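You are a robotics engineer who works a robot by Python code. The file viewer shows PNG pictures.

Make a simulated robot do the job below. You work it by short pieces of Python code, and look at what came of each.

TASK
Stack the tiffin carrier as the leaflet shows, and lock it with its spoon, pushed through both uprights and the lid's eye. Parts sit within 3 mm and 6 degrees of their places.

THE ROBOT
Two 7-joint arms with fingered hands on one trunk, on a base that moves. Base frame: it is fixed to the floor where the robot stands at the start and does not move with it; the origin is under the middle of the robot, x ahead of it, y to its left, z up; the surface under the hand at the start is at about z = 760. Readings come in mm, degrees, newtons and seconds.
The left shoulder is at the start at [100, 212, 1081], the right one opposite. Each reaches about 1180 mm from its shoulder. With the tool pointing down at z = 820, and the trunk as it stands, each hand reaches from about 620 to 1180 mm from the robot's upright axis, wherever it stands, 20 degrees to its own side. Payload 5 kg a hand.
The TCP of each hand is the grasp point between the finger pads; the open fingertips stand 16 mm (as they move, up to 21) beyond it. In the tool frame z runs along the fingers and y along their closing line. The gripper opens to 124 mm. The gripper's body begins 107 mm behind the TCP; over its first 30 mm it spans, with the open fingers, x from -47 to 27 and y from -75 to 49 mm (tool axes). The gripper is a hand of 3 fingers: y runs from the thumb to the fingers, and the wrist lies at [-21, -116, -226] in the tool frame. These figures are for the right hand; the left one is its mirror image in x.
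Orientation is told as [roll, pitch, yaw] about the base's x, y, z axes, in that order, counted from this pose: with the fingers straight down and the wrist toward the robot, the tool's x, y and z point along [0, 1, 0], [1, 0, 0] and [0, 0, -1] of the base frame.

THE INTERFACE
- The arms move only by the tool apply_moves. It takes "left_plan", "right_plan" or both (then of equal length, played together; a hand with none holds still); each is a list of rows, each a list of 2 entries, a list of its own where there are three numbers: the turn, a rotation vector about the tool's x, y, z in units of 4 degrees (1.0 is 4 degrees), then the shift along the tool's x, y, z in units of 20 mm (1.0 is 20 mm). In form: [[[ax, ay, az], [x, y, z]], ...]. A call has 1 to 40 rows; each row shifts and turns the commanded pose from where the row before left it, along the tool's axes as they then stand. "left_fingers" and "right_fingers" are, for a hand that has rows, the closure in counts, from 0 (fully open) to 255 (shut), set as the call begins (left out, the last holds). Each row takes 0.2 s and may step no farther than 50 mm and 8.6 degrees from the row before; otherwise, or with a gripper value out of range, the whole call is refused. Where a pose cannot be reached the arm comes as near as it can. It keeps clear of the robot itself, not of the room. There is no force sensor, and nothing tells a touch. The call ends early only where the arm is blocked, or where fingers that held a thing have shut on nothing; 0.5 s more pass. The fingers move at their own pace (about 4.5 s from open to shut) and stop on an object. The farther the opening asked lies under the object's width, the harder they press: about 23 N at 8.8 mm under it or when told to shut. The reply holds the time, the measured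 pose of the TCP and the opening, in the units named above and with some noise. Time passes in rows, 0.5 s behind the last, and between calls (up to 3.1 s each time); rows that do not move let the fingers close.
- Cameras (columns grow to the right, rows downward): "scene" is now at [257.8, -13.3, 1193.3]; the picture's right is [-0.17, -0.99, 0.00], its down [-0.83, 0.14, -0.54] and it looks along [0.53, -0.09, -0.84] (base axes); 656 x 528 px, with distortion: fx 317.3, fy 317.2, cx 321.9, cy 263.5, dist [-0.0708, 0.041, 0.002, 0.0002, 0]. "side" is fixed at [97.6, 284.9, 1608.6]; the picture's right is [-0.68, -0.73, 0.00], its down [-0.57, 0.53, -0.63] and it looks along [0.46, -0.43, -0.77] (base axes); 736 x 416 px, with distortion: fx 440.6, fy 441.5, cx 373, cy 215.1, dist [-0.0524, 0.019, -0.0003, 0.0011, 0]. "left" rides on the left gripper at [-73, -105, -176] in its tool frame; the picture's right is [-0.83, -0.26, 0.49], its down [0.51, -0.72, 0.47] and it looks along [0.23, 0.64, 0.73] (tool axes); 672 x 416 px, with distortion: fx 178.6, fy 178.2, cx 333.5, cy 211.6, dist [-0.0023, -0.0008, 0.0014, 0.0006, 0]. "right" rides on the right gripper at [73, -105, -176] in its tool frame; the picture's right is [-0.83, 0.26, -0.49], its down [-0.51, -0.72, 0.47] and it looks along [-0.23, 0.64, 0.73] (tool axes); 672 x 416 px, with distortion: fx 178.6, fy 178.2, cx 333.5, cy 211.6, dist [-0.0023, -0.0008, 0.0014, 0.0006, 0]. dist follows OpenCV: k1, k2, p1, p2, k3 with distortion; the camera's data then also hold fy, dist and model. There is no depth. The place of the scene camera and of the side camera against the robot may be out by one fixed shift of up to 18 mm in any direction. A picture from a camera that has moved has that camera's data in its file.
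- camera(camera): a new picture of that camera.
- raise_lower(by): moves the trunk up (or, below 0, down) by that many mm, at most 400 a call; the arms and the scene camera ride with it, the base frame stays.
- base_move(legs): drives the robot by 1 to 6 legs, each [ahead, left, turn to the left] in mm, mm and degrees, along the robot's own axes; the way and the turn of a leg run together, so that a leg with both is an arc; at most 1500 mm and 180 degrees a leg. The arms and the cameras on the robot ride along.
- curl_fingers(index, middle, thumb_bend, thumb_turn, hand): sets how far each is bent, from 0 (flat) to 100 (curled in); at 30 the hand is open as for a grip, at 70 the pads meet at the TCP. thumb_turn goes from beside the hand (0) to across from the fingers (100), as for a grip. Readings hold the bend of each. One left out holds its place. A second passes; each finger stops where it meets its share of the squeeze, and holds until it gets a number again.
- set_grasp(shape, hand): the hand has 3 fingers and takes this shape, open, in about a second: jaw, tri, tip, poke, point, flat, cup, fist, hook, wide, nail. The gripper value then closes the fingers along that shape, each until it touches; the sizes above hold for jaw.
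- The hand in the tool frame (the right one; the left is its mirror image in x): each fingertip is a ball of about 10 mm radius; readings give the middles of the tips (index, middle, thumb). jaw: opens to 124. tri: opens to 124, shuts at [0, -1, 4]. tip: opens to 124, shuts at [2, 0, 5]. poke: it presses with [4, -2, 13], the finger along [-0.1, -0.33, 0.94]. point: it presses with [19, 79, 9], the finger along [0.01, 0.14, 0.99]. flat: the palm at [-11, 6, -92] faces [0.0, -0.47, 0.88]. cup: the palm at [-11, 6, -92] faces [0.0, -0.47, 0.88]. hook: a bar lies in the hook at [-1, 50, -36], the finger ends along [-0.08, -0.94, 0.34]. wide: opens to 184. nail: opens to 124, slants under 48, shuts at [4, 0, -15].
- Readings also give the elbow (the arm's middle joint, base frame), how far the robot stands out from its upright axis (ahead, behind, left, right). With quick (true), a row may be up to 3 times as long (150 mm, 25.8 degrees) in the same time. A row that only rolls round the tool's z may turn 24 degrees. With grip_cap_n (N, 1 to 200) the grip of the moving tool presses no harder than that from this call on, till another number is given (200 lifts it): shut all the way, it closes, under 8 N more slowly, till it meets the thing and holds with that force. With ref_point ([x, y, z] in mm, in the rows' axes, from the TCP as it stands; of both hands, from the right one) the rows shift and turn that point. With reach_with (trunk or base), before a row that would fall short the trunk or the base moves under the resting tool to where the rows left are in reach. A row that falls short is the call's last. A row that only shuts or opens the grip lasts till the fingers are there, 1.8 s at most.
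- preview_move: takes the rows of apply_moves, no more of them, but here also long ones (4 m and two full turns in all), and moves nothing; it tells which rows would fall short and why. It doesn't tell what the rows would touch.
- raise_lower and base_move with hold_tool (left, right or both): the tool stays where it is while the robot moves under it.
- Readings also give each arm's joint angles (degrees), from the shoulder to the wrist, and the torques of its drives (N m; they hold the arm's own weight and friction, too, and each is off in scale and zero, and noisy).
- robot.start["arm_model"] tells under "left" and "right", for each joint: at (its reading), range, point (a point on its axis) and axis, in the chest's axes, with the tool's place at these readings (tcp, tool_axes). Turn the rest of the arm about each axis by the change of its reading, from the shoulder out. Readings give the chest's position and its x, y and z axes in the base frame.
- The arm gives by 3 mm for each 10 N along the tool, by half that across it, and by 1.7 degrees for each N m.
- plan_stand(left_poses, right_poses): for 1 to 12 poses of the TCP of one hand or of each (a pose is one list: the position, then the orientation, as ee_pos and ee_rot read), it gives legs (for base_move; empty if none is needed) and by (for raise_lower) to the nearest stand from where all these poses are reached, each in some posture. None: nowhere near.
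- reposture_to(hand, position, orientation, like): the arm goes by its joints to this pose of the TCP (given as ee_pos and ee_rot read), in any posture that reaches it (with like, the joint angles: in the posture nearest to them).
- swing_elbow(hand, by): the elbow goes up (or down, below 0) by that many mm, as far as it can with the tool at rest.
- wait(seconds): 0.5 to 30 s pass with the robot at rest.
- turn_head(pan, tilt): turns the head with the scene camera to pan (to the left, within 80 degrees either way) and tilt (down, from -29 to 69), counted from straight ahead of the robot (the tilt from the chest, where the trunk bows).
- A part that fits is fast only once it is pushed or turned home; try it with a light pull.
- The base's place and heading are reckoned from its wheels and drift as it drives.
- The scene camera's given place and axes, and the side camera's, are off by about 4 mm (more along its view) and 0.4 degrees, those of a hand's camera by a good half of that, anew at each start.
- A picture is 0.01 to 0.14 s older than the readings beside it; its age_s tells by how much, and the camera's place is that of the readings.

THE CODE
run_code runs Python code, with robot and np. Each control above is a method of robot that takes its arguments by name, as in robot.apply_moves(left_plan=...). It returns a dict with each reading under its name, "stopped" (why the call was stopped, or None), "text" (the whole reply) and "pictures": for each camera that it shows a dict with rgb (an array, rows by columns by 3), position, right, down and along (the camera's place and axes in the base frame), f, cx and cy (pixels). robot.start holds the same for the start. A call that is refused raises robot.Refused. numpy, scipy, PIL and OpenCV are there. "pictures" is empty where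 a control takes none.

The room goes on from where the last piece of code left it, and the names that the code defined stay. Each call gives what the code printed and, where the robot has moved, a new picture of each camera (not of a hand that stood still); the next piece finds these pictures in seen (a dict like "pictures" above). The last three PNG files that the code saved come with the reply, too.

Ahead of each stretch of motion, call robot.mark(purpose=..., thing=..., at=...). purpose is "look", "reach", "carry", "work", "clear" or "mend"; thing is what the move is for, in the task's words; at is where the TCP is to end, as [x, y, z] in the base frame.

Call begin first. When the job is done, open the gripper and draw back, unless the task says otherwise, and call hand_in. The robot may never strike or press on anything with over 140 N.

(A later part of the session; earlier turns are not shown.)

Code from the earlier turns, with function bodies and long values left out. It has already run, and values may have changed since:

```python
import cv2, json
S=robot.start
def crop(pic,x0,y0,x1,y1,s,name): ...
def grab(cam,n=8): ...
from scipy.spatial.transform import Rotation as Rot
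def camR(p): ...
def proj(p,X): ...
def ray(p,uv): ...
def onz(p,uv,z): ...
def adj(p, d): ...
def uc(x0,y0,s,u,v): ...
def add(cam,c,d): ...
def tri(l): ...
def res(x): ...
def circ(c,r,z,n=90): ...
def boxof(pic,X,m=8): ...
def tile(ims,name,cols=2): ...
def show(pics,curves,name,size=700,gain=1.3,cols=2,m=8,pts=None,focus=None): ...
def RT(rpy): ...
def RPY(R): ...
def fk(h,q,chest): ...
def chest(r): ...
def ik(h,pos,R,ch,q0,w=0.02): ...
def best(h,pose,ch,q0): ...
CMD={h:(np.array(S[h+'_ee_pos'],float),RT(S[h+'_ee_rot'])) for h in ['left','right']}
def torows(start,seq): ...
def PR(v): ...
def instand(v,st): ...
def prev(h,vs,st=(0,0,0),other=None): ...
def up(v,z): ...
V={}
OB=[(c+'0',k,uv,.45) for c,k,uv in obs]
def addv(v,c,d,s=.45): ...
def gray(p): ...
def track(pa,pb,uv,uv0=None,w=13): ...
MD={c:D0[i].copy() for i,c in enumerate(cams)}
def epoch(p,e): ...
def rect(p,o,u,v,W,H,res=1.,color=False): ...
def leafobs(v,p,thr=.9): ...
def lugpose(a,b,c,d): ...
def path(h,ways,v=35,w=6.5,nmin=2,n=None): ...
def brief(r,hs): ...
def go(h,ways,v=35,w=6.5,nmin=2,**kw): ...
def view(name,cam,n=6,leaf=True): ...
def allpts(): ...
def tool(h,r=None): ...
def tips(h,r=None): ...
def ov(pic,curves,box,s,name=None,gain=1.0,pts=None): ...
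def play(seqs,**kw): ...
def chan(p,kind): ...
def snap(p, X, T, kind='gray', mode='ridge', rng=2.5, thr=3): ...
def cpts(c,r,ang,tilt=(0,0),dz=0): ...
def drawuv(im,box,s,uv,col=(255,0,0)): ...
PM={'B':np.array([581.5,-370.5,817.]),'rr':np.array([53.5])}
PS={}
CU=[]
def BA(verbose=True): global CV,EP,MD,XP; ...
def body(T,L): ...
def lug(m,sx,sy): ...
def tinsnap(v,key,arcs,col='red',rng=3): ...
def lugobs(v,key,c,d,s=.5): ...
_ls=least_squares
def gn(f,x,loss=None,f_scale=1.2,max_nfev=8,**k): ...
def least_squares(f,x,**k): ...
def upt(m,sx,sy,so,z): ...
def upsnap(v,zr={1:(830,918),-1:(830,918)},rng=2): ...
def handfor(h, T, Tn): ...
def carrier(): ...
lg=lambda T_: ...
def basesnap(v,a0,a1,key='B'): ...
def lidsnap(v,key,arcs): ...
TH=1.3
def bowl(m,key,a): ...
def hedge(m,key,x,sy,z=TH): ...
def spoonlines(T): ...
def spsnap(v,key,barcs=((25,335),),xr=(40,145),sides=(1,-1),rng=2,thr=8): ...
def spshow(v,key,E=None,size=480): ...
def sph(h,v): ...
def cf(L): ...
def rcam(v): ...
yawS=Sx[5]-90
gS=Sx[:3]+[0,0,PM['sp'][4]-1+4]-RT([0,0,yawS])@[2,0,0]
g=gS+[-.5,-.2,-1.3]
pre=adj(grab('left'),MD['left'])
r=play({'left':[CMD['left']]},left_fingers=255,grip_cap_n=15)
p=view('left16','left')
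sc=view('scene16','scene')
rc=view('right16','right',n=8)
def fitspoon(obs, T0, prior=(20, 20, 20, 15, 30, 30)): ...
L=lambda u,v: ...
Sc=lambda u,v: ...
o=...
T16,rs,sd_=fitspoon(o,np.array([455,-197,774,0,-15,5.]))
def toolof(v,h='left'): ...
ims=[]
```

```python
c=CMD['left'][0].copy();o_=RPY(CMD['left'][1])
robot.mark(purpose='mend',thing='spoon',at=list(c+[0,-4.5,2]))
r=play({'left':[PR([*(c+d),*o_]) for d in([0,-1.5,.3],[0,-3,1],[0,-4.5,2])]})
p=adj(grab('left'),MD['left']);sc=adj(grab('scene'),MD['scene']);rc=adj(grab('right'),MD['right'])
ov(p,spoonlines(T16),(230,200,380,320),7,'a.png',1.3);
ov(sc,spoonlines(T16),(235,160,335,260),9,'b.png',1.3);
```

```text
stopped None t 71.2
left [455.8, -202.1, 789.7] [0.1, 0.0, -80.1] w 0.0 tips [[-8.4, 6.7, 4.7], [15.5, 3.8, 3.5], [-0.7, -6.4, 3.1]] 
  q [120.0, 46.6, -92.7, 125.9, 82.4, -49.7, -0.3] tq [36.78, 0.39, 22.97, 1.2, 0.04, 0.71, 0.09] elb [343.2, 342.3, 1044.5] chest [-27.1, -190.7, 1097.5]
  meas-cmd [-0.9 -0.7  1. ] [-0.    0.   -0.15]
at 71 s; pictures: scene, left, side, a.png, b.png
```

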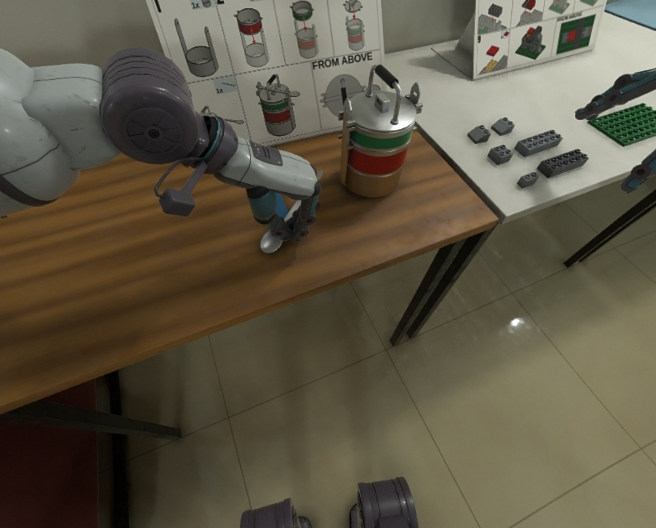

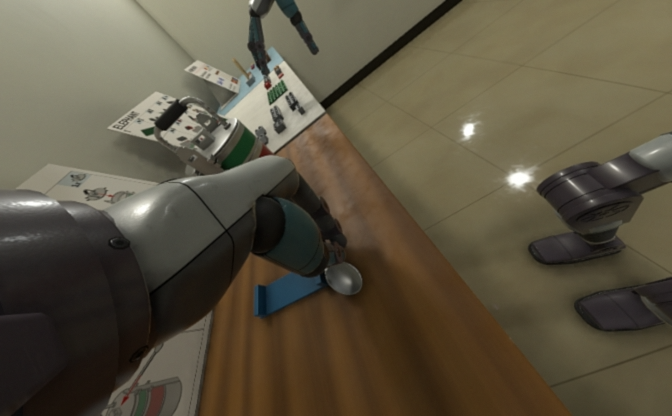

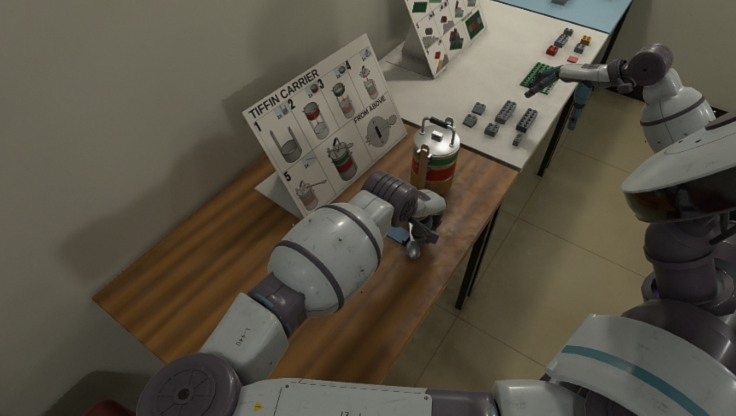

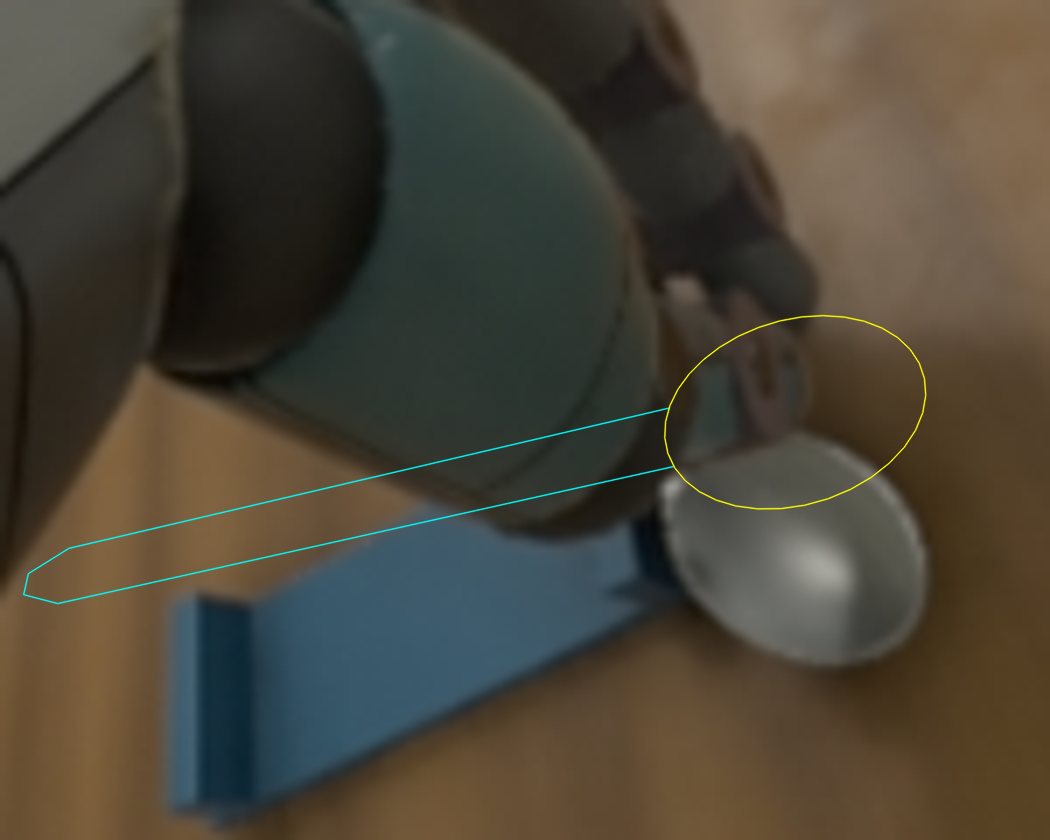

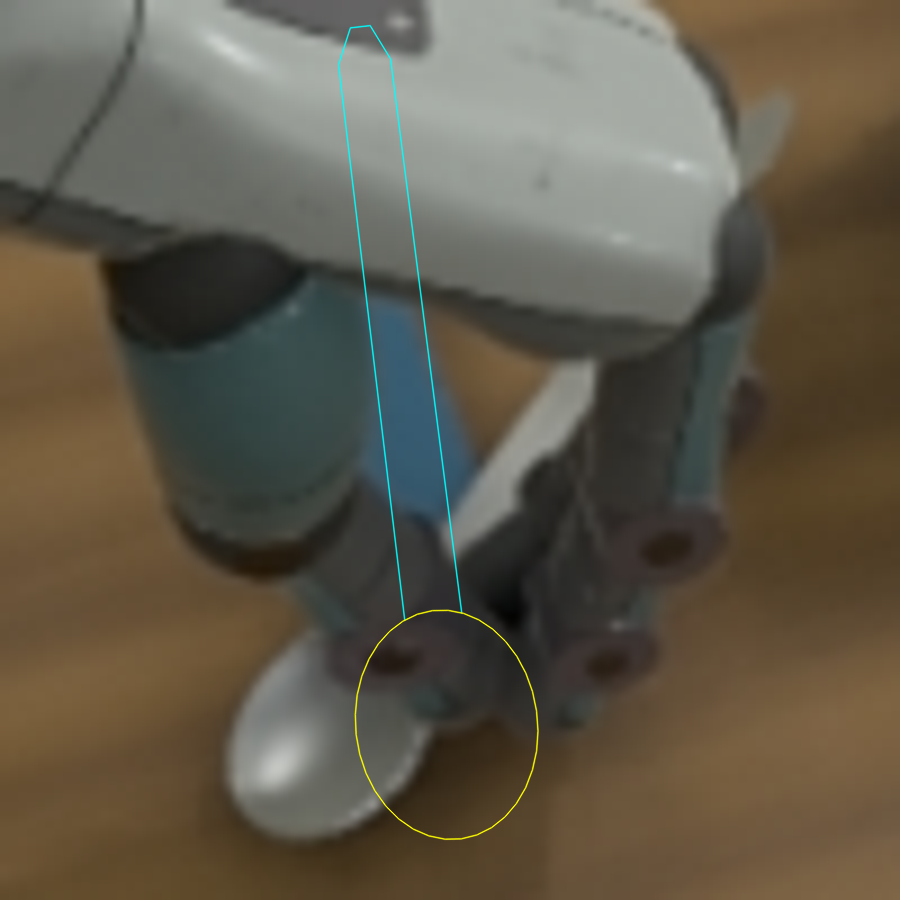

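```python
p2=view('left17','left');sc2=view('scene17','scene');rc2=view('right17','right');sd2=adj(grab('side'),MD['side'])
print(np.abs(p2['rgb']-p['rgb']).max(),np.abs(sc2['rgb']-sc['rgb']).max())
L=lambda u,v:uc(230,200,7,u,v);Sc=lambda u,v:uc(235,160,9,u,v)
o=[(sc,'tip',Sc(784,95)),(sc,'e+',Sc(560,365)),(sc,'e+',Sc(445,515)),(sc,'e-',Sc(585,412)),(sc,'e-',Sc(480,535))]+[(sc,'bowl',Sc(*u)) for u in[(226,765),(300,839),(265,672),(390,797),(425,745),(245,820)]]+[(p,'bowl',L(*u)) for u in[(928,575),(835,666),(720,620),(663,515),(880,475),(810,435),(905,640)]]
T17,rs,sd_=fitspoon(o,np.array([455,-172,776,0,0,-40.]),(20,20,20,20,20,30));print(T17,rs,sd_);print(body(T17,[[0,0,0],[30,0,0],[45,0,0],[130,0,0],[159,0,0]]))
ov(rc2,spoonlines(T17),(0,40,120,140),9,'a.png',1.3);
ov(sd2,spoonlines(T17),(370,190,460,270),11,'b.png',1.3);
ov(sc2,spoonlines(T17),(235,160,335,260),9,'c.png',1.3,tips('left'));
```

```text
leaf pts 1
leaf pts 10
leaf pts 9
2.416666666666657 2.25
[ 454.73 -171.93  775.57   -0.36  -13.5   -40.9 ] [-0.08 -0.15  0.38 -0.26 -0.22 -1.82 -0.07  0.1  -0.08  0.55  0.48  0.03 -0.13  0.24  0.23  0.78  0.33  0.24  0.2 ] [0.54 0.27 0.98 3.1  2.71 0.48]
[[ 454.73 -171.93  775.57]
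 [ 476.76 -191.56  780.98]
 [ 487.78 -201.37  783.69]
 [ 550.21 -256.97  799.03]
 [ 571.51 -275.94  804.26]]
at 71 s; pictures: a.png, b.png, c.png
```

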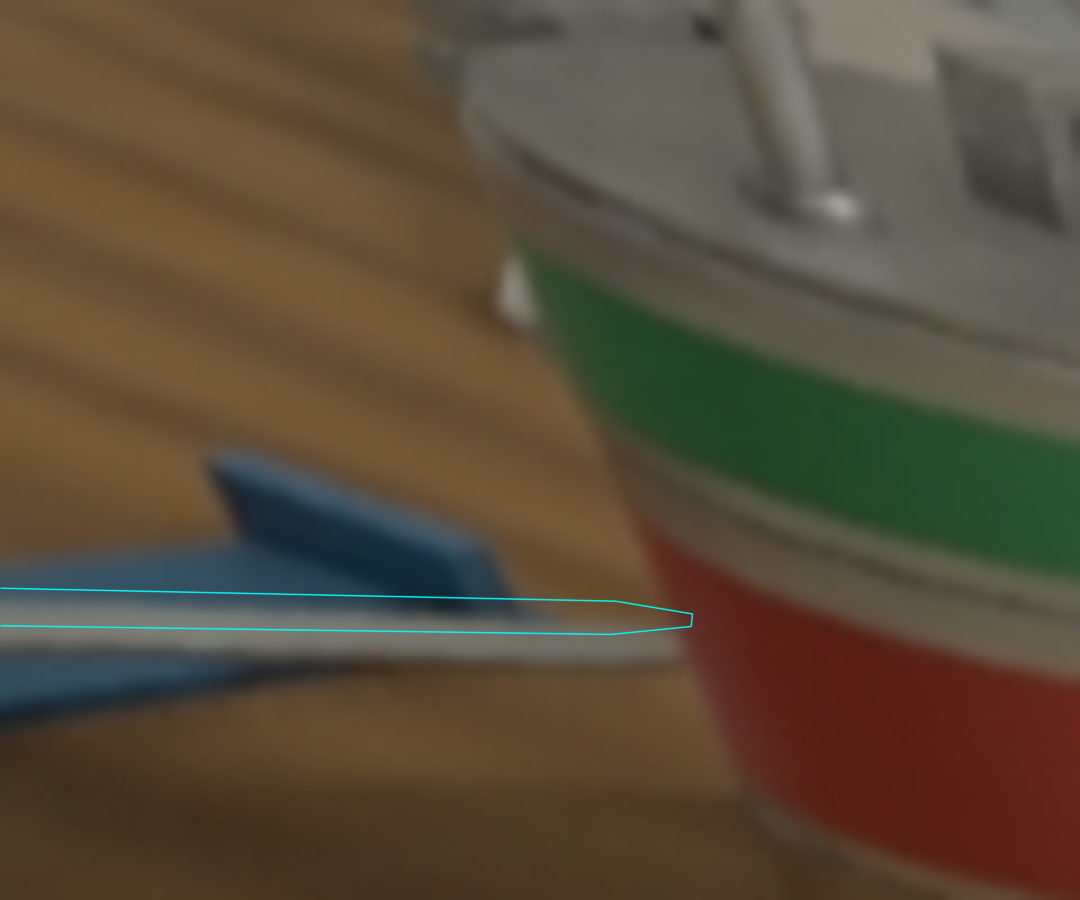

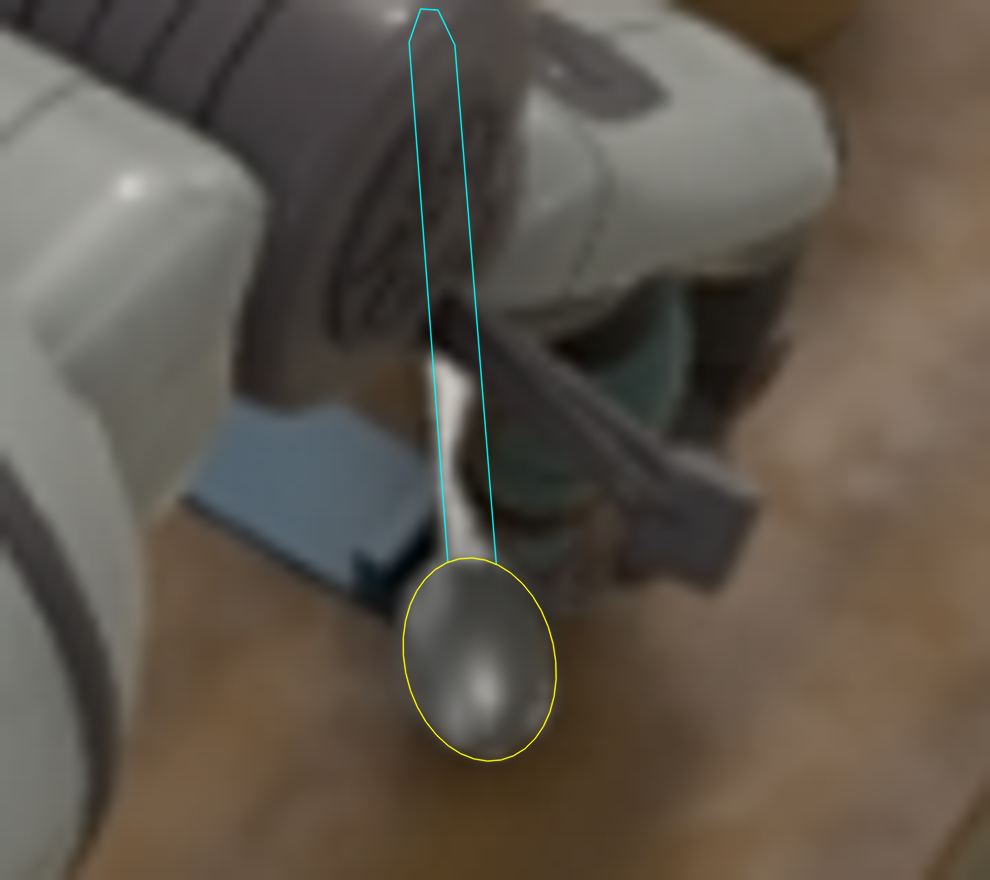

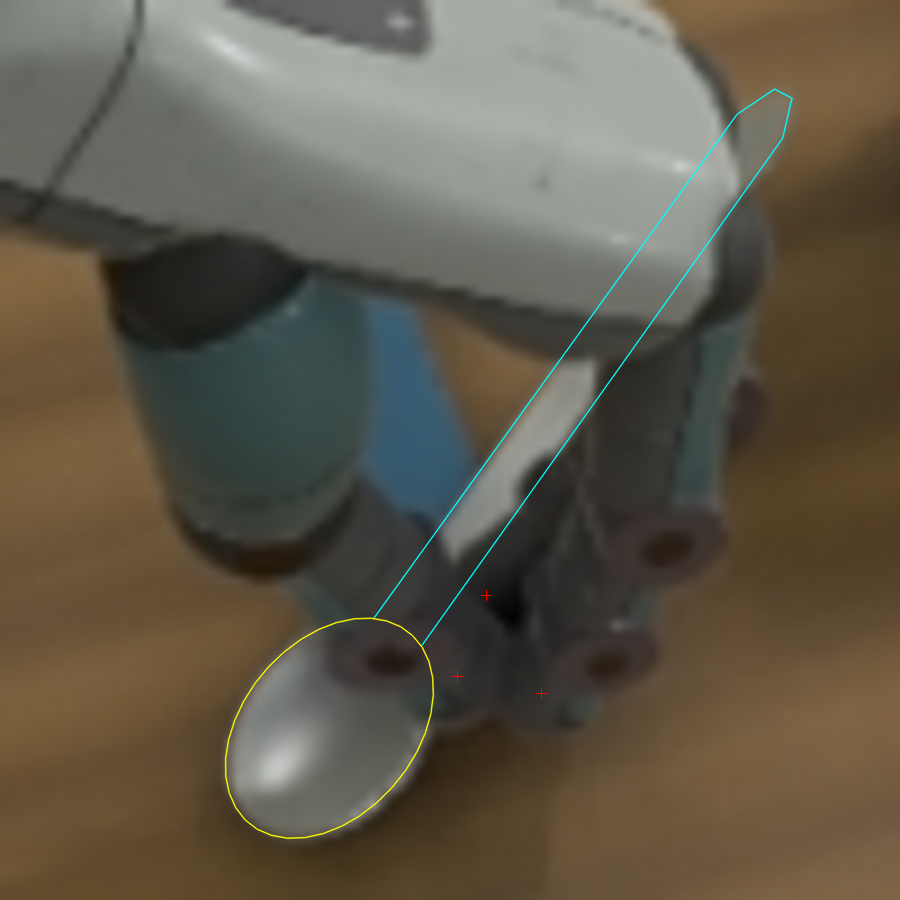

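```python
r=robot.wait(seconds=1);last=r;brief(r,['left'])
p=view('left18','left');sc=view('scene18','scene');rc=view('right18','right');sd=adj(grab('side'),MD['side'])
ov(rc,spoonlines(T17),(0,40,140,180),7,'a.png',1.3);
ov(sd,spoonlines(T17),(370,180,470,280),9,'b.png',1.3);
ov(sc,spoonlines(T17),(225,150,365,280),7,'c.png',1.3,tips('left'));
```

```text
stopped None t 72.2
left [455.8, -202.0, 789.5] [0.1, 0.0, -80.0] w 0.0 tips [[-9.3, 7.2, 5.3], [16.6, 4.0, 4.1], [0.5, -5.4, 2.9]] 
  q [120.0, 46.6, -92.7, 125.9, 82.4, -49.7, -0.3] tq [36.05, 0.45, 23.81, 0.76, 0.09, 0.94, 0.22] elb [343.2, 342.3, 1044.5] chest [-27.1, -190.7, 1097.5]
leaf pts 1
leaf pts 10
leaf pts 9
at 72 s; pictures: scene, side, a.png, b.png, c.png
```

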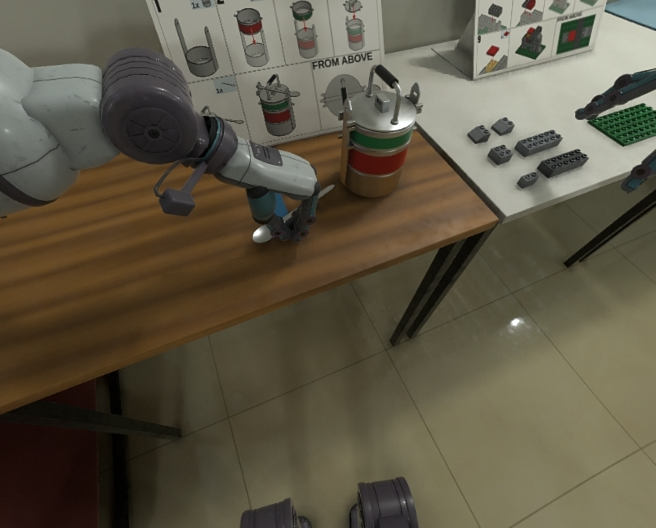

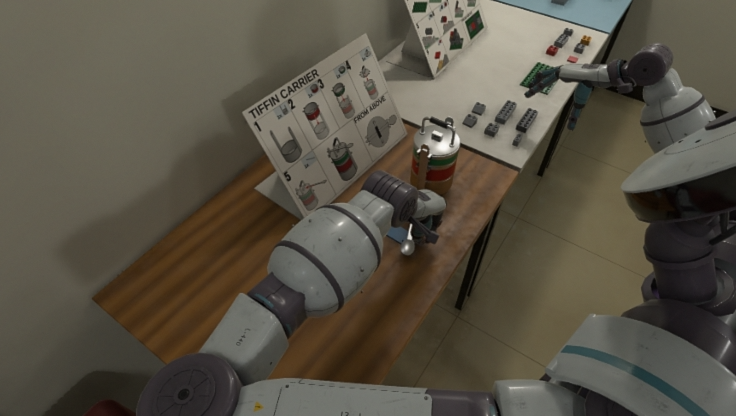

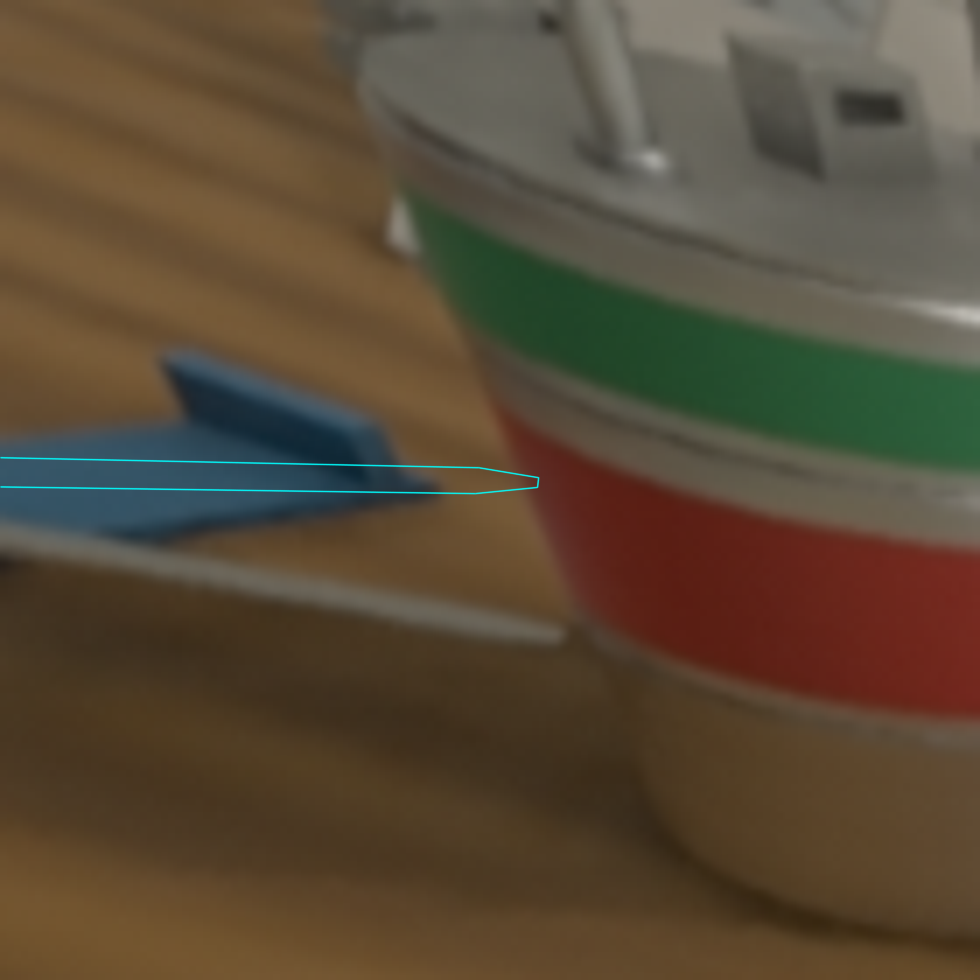

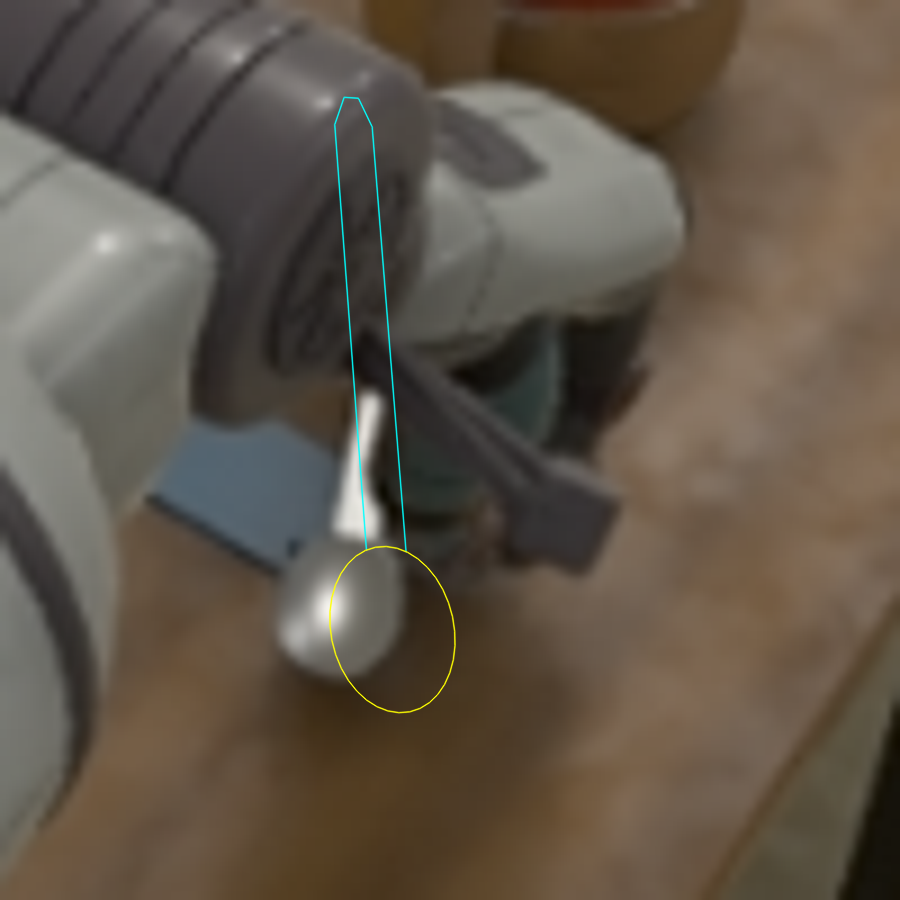

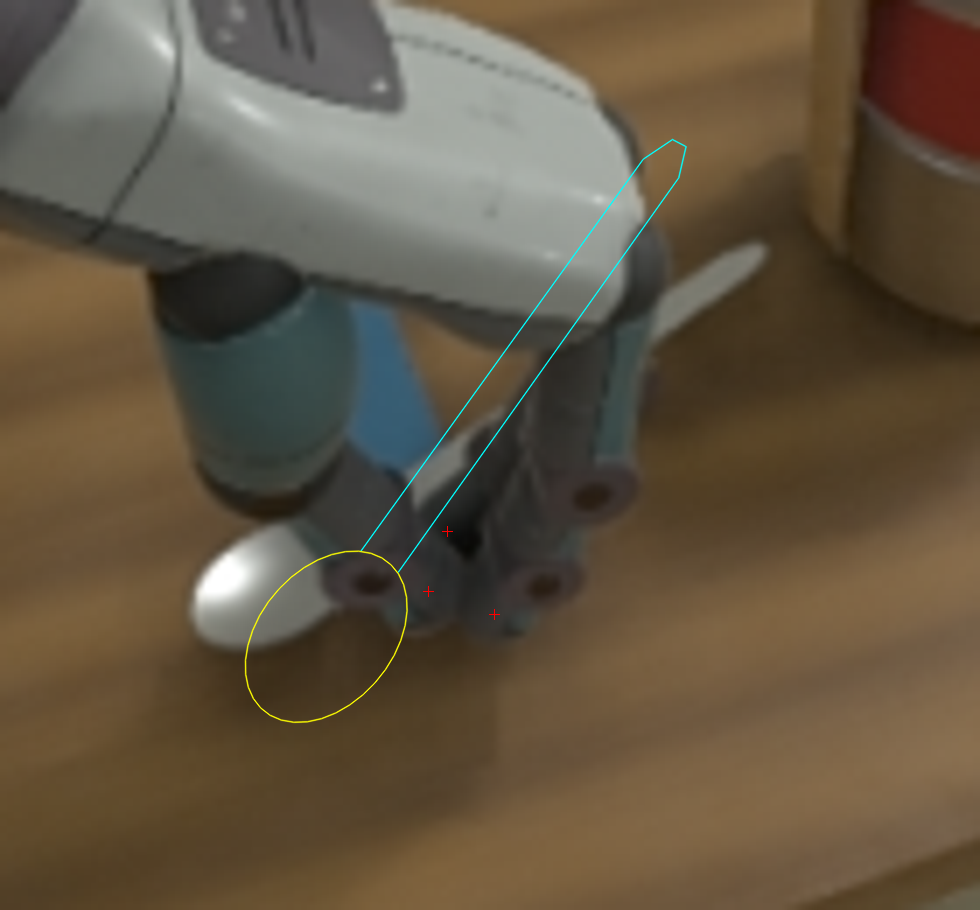

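```python
Sc=lambda u,v:uc(225,150,7,u,v);Rr_=lambda u,v:uc(0,40,7,u,v);Sd=lambda u,v:uc(370,180,9,u,v)
o=[(sc,'tip',Sc(766,247)),(sc,'e+',Sc(668,290)),(sc,'e+',Sc(415,472)),(sc,'e-',Sc(660,338)),(sc,'e-',Sc(425,510)),(rc,'tip',Rr_(566,631)),(rc,'e+',Rr_(100,537))]+[(sc,'bowl',Sc(*u)) for u in[(192,610),(240,648),(220,552),(280,524),(305,628)]]+[(sd,'bowl',Sd(*u)) for u in[(277,622),(333,679),(402,600)]]
T18,rs,sd_=fitspoon(o,np.array([465,-158,783,0,0,-58.]),(20,20,20,20,20,30));print(T18,rs,sd_)
PM['S18']=T18.copy();PS['S18']=(T18.copy(),np.array([10,10,10,5,5,5]))
ov(p,spoonlines(T18),(260,200,410,340),7,'a.png',1.3);
print(body(T18,[[0,0,0],[23,0,0],[35,0,0],[45,0,0],[55,0,0],[65,0,0],[159,0,0]]));print(tips('left'))
```

```text
[ 465.93 -163.58  783.14   -1.54    3.68  -56.1 ] [-0.05 -0.1  -0.48  0.45 -0.1   0.84 -0.    0.17  0.41 -0.12 -0.11  0.85  0.03 -0.37 -0.4   0.33 -0.17] [0.7  0.44 1.02 1.47 2.14 0.39]
[[ 465.93 -163.58  783.14]
 [ 478.75 -182.68  782.83]
 [ 485.43 -192.64  782.66]
 [ 491.01 -200.94  782.53]
 [ 496.58 -209.24  782.39]
 [ 502.15 -217.54  782.26]
 [ 554.54 -295.58  780.98]]
[[ 447.9  -210.7   784.18]
 [ 472.85 -203.06  785.43]
 [ 455.36 -196.59  786.6 ]]
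at 72 s; pictures: a.png
```

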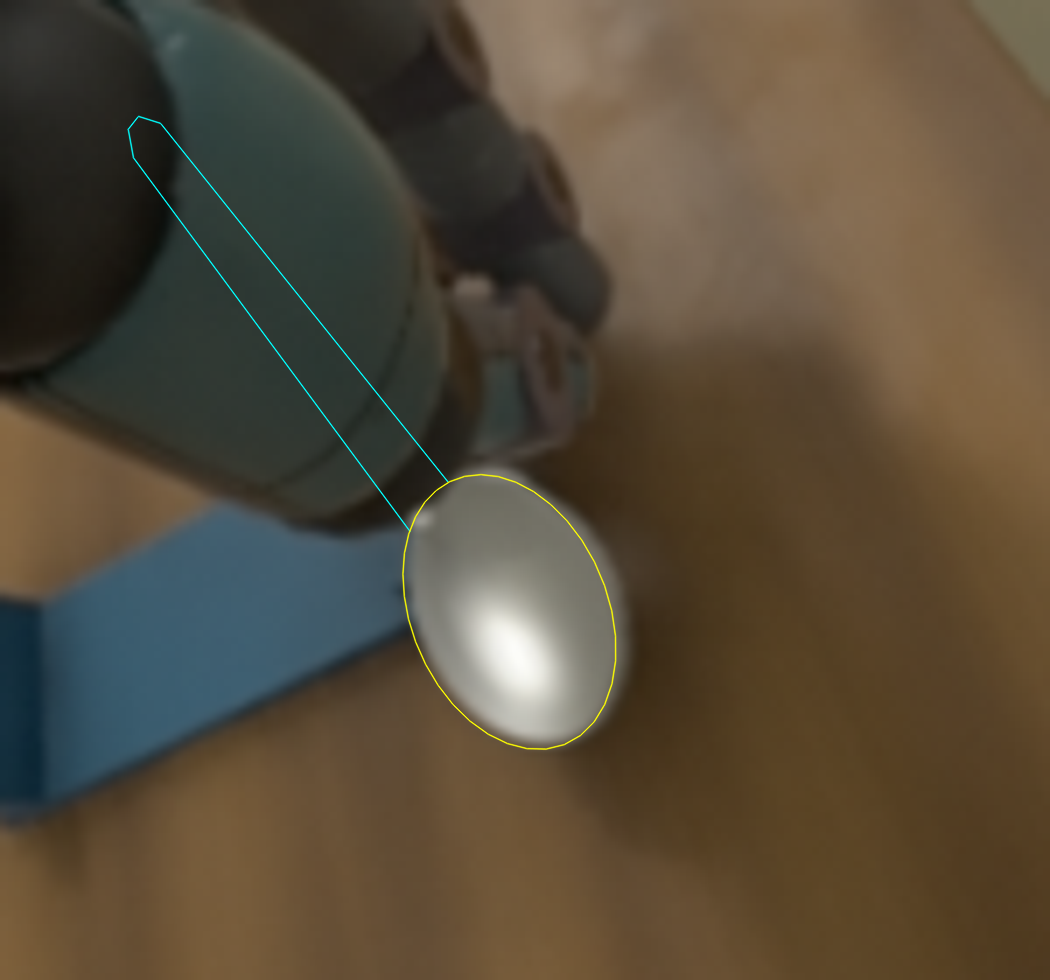

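```python
y2=T18[5]-90;g2=T18[:3]-RT([0,0,y2])@[2,0,0];c=CMD['left'][0]
lw=[[c[0],c[1],815,0,0,-82],[g2[0],g2[1],822,0,0,y2]]
t=robot.preview_move(left_plan=torows(CMD['left'],[PR(v) for v in lw+[[g2[0],g2[1],782,0,0,y2],[g2[0],g2[1],900,0,0,y2+20],[500,-300,1000,0,0,-60],[*cf([0,-235,925])[0],0,0,12.3],[*cf([0,-88,925])[0],0,0,12.3]]]))['text'];print(t)
if t.startswith('every'):
    robot.mark(purpose='mend',thing='spoon',at=[g2[0],g2[1],782])
    r=go('left',lw,v=12,w=7,left_fingers=155)
    p=view('left19','left');sc=view('scene19','scene');rc=view('right19','right')
    ov(p,spoonlines(T18),(250,190,400,340),7,'a.png',1.3,tips('left'));
    ov(sc,spoonlines(T18),(215,150,355,280),8,'b.png',1.3,tips('left'));
```

```text
every row is in reach
left fingertips at the last pose, as now bent (base frame): [[606.0, -466.0, 920.0], [598.0, -442.0, 921.0], [589.0, -459.0, 922.0]]
stopped None t 75.8
left [463.9, -162.5, 822.7] [0.4, 0.0, -146.2] w 45.5 tips [[-7.7, 32.3, 4.9], [15.2, 32.9, 4.3], [0.1, -35.0, 4.2]] 
  q [118.5, 38.1, -85.0, 108.2, 120.4, -83.2, -77.9] tq [43.79, -0.14, 22.75, -0.64, 1.48, 0.11, 0.26] elb [386.6, 290.9, 1033.7] chest [-27.1, -190.7, 1098.0]
  meas-cmd [-0.91 -0.58  0.7 ] [ 0.4  0.  -0.1]
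leaf pts 0
leaf pts 9
leaf pts 9
at 76 s; pictures: scene, left, side, a.png, b.png
```

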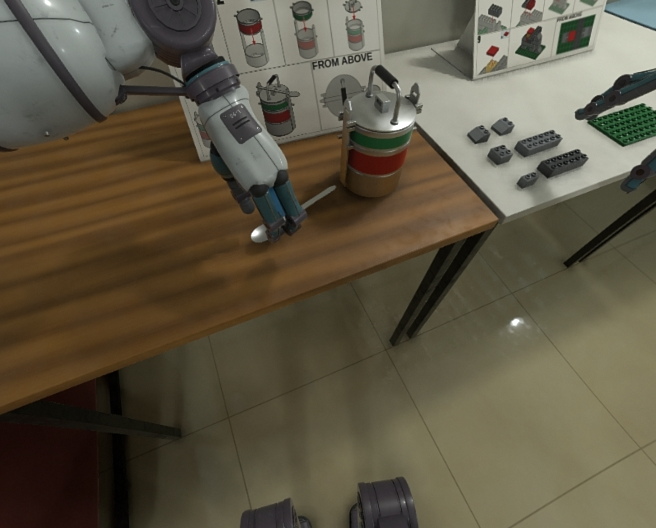

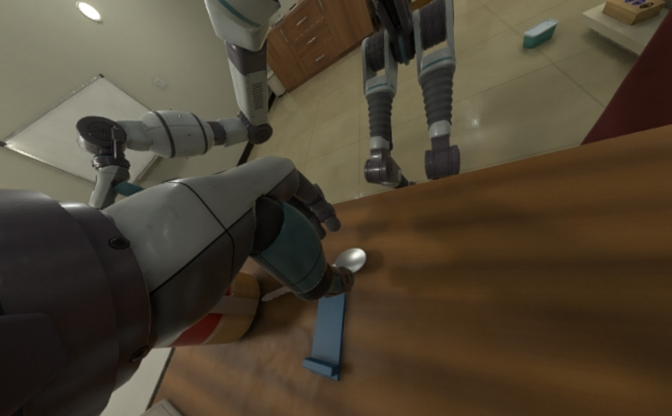

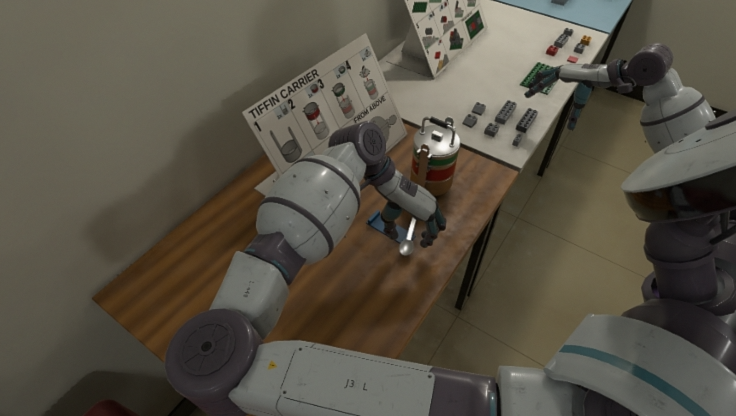

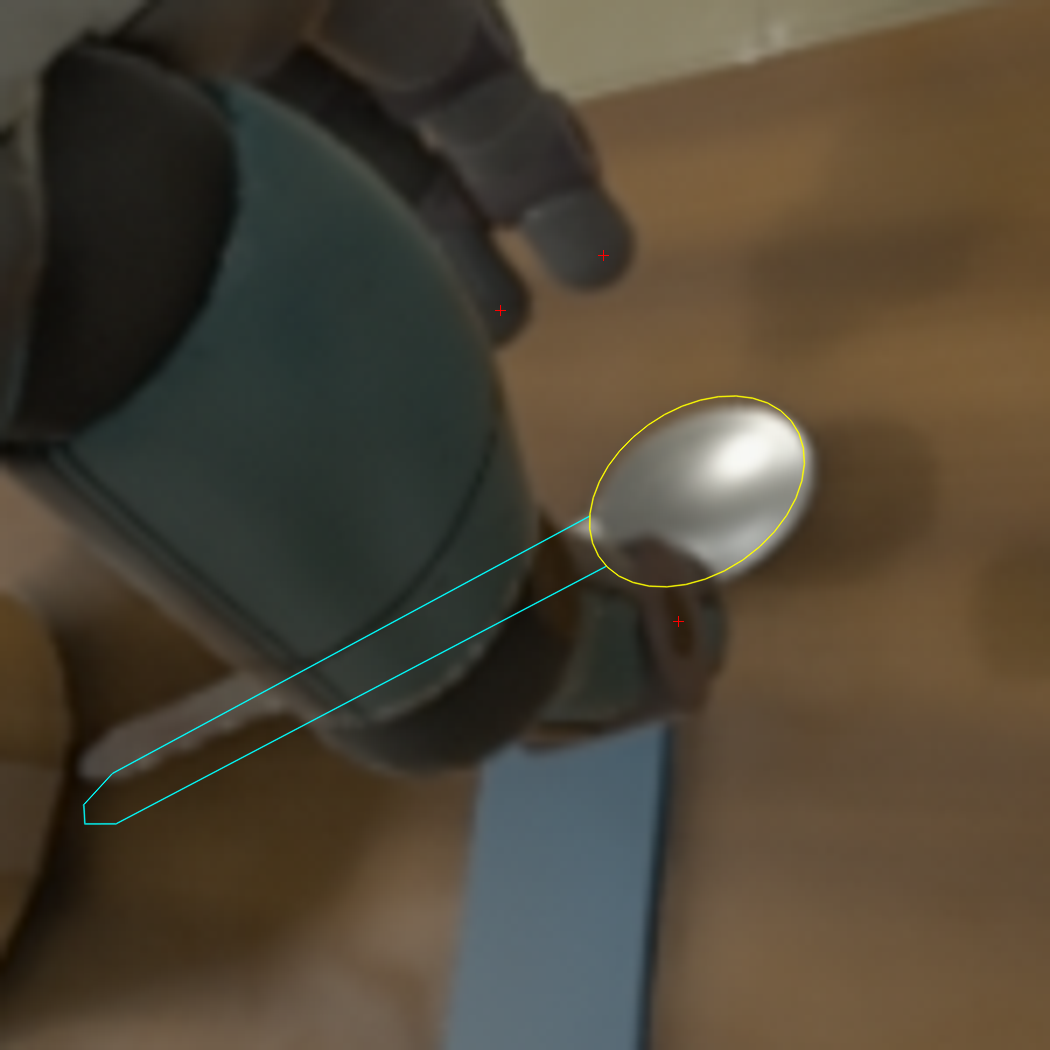

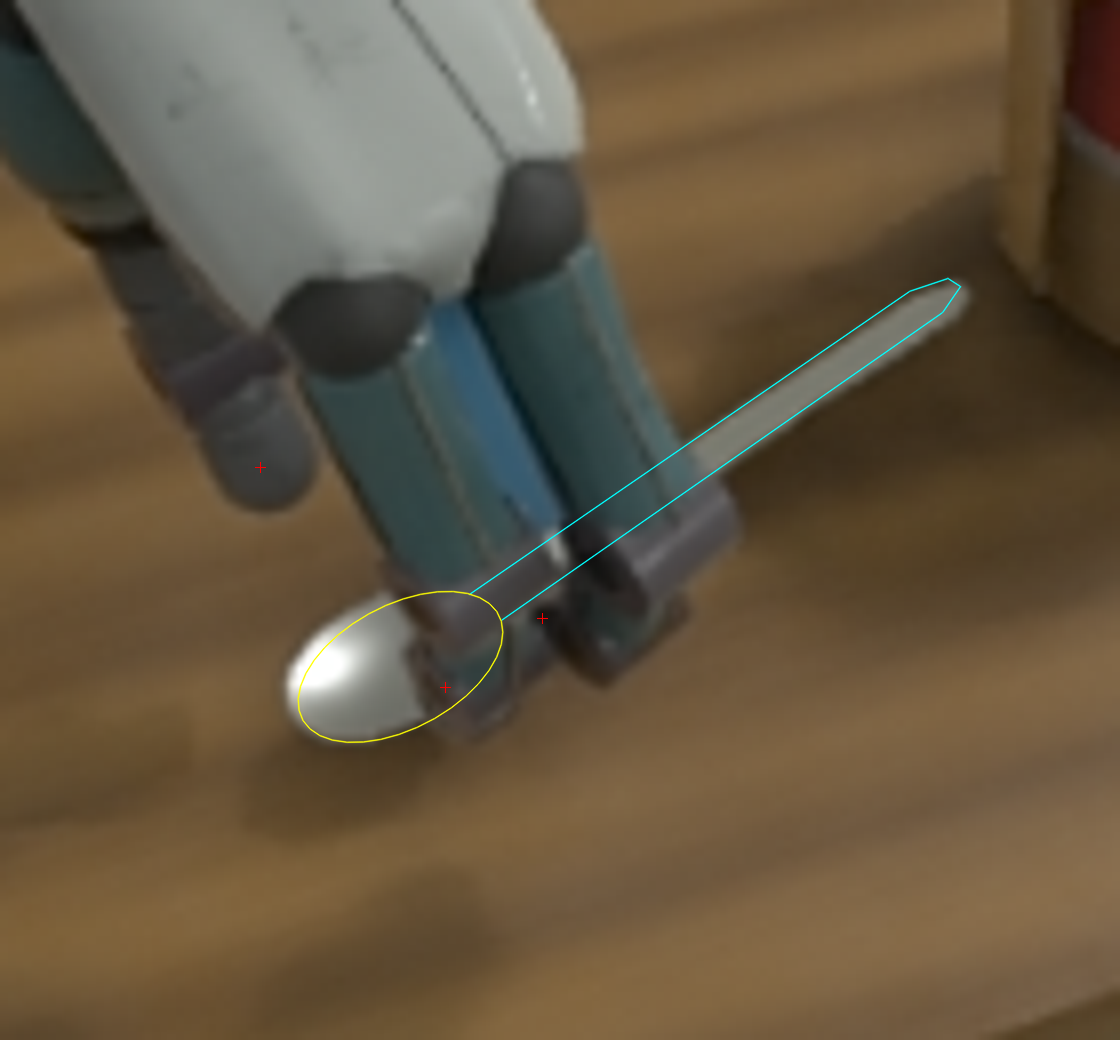

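```python
for v in['left16','left17','left18','scene16','scene17','scene18','right16','right17','right18','left14','scene14','right14','left12','right6','scene6']:
    V[v]['drop']=True
VD={v:V.pop(v) for v in list(V) if V[v].get('drop')};CVold=dict(CV)
OB[:]=[o_ for o_ in OB if o_[0] in V];CU[:]=[c_ for c_ in CU if c_[0] in V];PM.pop('S18');PS.pop('S18');PM.pop('L14')
sd=view('side19','side')
L=lambda u,v:uc(250,190,7,u,v);Sc=lambda u,v:uc(215,150,8,u,v)
o=[(sc,'tip',Sc(968,285)),(p,'tip',L(82,770))]+[(sc,'bowl',Sc(*u)) for u in[(286,690),(350,745),(310,635),(385,594),(420,728)]]+[(p,'bowl',L(*u)) for u in[(817,465),(745,401),(660,432),(610,480),(780,548),(730,580)]]
T19,rs,sd_=fitspoon(o,T18,(20,20,20,20,20,30));print(T19,rs,sd_)
PM['S19']=T19.copy()
EE={'left19':spsnap('left19','S19',((100,330),),(110,148),thr=5),'scene19':spsnap('scene19','S19',((80,260),),(90,148)),'right19':spsnap('right19','S19',(),(75,148),(1,)),'side19':spsnap('side19','S19',((30,330),),(30,60))}
for v,uv in[('scene19',Sc(968,285)),('left19',L(82,770))]: CU.append((v,lambda m:body(m['S19'],[m['sp'][0],0,TH]),np.array([uv]),None,.5,'St'))
for v in['scene15','scene19']: tinsnap(v,'T10',[('up',(125,220)),('lo',(125,215))],'green',2.5);tinsnap(v,'T6',[('up',(125,220)),('lo',(125,215))],'red',2.5)
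for v in['right15','right19']: tinsnap(v,'T10',[('up',(155,260)),('lo',(155,260))],'green',3);tinsnap(v,'T6',[('up',(155,260)),('lo',(155,260))],'red',3)
BA(False);T19=PM['S19'];print(body(T19,[[0,0,0],[0,16,0],[0,-16,0],[45,0,0],[159,0,0]]))
tile([spshow(v,'S19',EE[v],700) for v in EE],'a.png',2);print(V['left19']['N'])
```

```text
leaf pts 13
[ 466.53 -160.62  783.37    0.05   -1.38  -59.51] [ 0.34  0.72 -0.68  0.43 -0.49  0.11  0.53  0.2   0.58 -0.44  0.35 -0.05  0.4   0.4   0.47] [0.42 0.57 0.6  1.3  1.94 0.33]
{'scene': array([-3.89, 11.28,  2.83, -0.37,  0.23,  0.48]), 'side': array([-2.75, 12.27,  1.45,  0.28,  0.18,  0.19]), 'left': array([-1.36,  1.84,  3.77, -0.08,  0.3 , -0.03]), 'right': array([ 2.14,  0.93, -0.13, -0.12,  0.28, -0.31])} [ 0.48 -0.75 -0.01]
{'B': array([ 578.66, -371.81,  816.31]), 'rr': array([53.69]), 'T4': array([ 579.89, -373.6 , 1010.64,   -0.27,   -0.02,   10.76]), 'band': array([ 54.57,  -9.14, -46.86]), 'lug': array([14.5 , 66.01, -1.28]), 'U': array([12.32, 58.67, 20.7 ,  3.07]), 'T5': array([ 579.81, -370.82,  939.21,   -0.9 ,    0.24,   12.52]), 'T6': array([ 577.52, -371.93,  868.48,    0.18,   -0.21,   13.08]), 'G': array([500.6 , 205.15, 797.94,  -0.  ,  -0.  , -25.49]), 'gband': array([-28.21]), 'T9': array([ 577.39, -372.16,  989.8 ,    0.36,    0.52,   12.19]), 'T10': array([ 577.04, -371.87,  902.11,   -0.1 ,    0.06,   12.33]), 'L13': array([ 580.53, -372.99,  957.59,    0.82,   -2.88,   13.73]), 'S': array([ 457.62, -197.11,  781.07,    0.07,    0.03,   10.19]), 'sp': array([158.89,   5.2 ,  23.17,  16.17,   1.56]), 'S19': array([ 467.82, -162.48,  779.78,   -0.71,   -0.9 ,  -59.26])}
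[[ 467.82 -162.48  779.78]
 [ 481.57 -154.3   779.9 ]
 [ 454.07 -170.66  779.67]
 [ 490.82 -201.15  780.62]
 [ 549.08 -299.11  782.76]]
[ 0.11  0.07 -1.02 -0.06 -0.03 -0.05]
at 76 s; pictures: a.png
```

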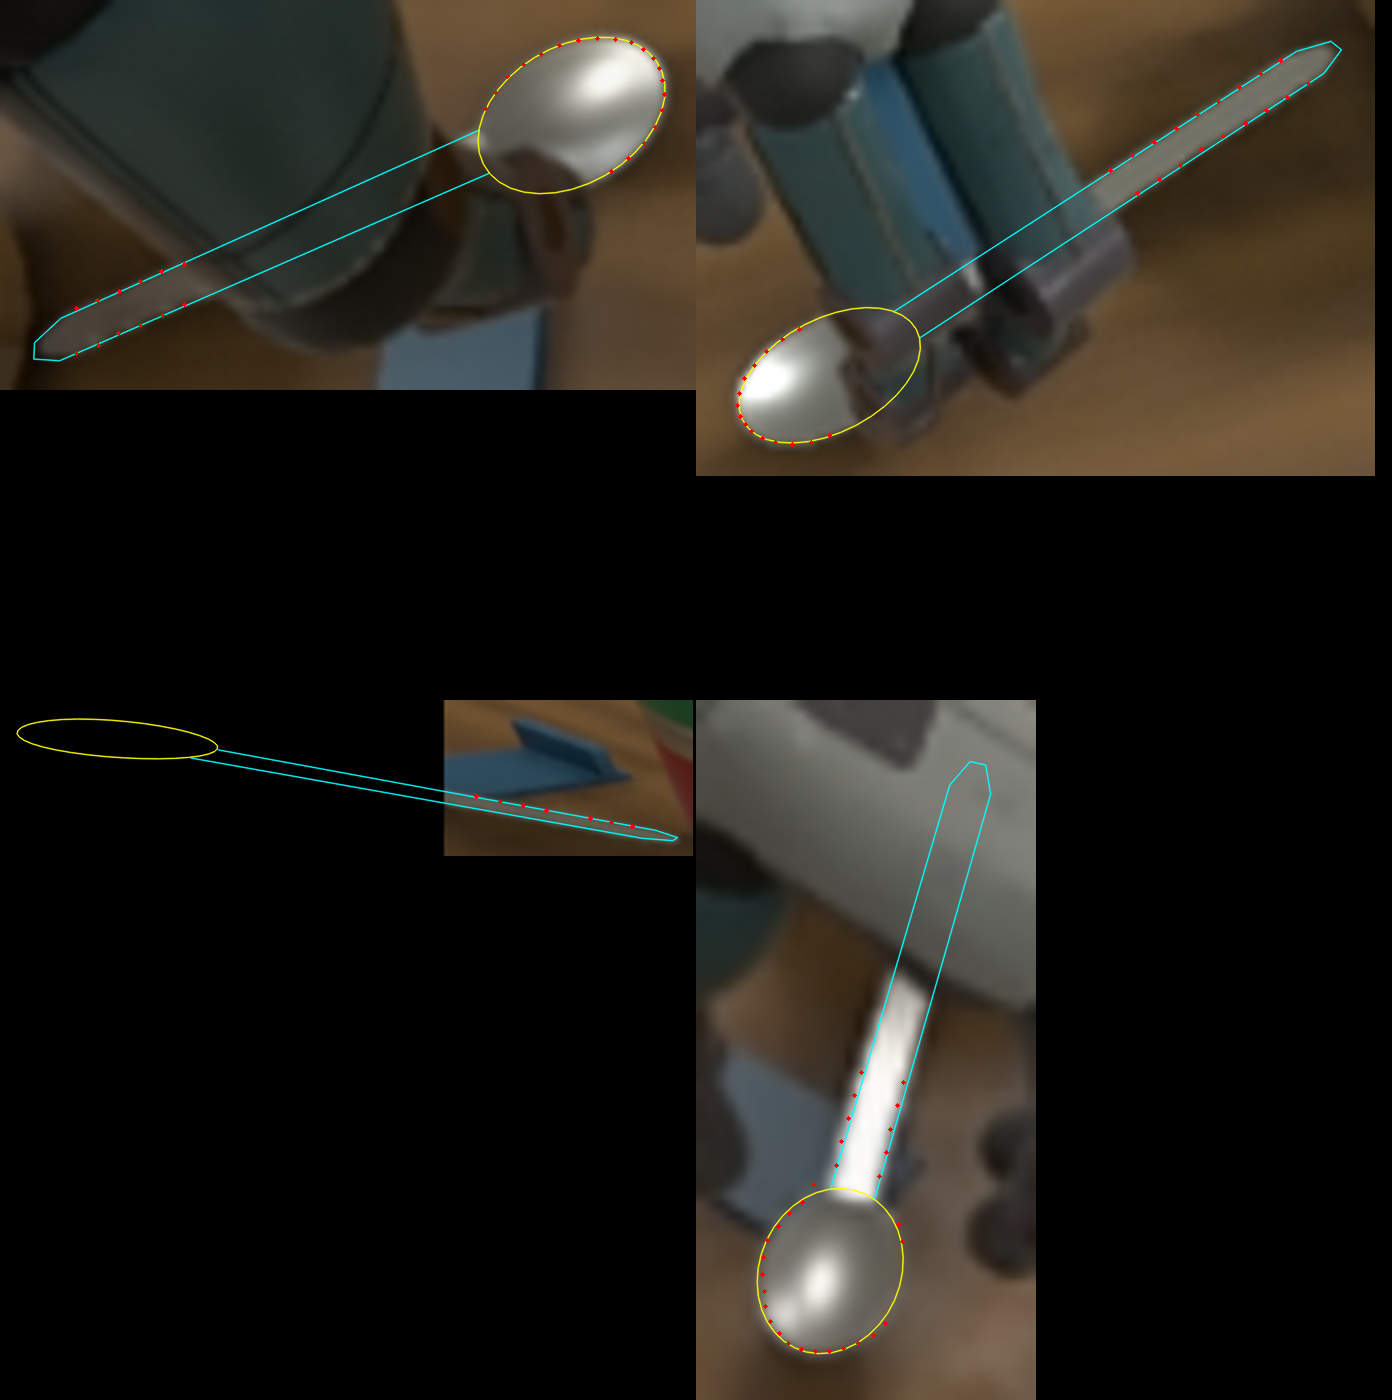

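```python
CMD['left']=(CMD['left'][0]+[-.8,-.6,.7],CMD['left'][1])
y2=T19[5]-90;g2=np.r_[T19[:2]+[-.4,.5],781.4]-RT([0,0,y2])@[2,-.3,0]
robot.mark(purpose='mend',thing='spoon',at=list(g2))
r=go('left',[[g2[0],g2[1],806,0,0,y2],[*g2,0,0,y2]],v=11,w=3)
p=view('left20','left');sc=view('scene20','scene');sd=view('side20','side')
ov(p,spoonlines(T19),(230,200,380,320),7,'a.png',1.3,tips('left'));
ov(sc,spoonlines(T19),(215,180,315,280),9,'b.png',1.3,tips('left'));
ov(sd,spoonlines(T19),(370,200,450,280),11,'c.png',1.3,tips('left'));
```

```text
stopped None t 77.3
left [466.5, -160.4, 781.6] [0.1, -0.1, -149.3] w 45.5 tips [[-7.7, 32.3, 4.9], [15.2, 32.9, 4.3], [0.1, -35.0, 4.2]] 
  q [116.4, 37.3, -87.0, 106.6, 118.3, -83.4, -82.5] tq [41.76, 0.9, 23.97, 2.42, 1.12, -0.07, 0.04] elb [388.6, 283.0, 1016.4] chest [-26.7, -191.0, 1096.9]
  meas-cmd [0.36 0.01 0.2 ] [ 0.1  -0.1  -0.04]
leaf pts 0
leaf pts 9
leaf pts 15
at 77 s; pictures: scene, left, side, a.png, b.png, c.png
```

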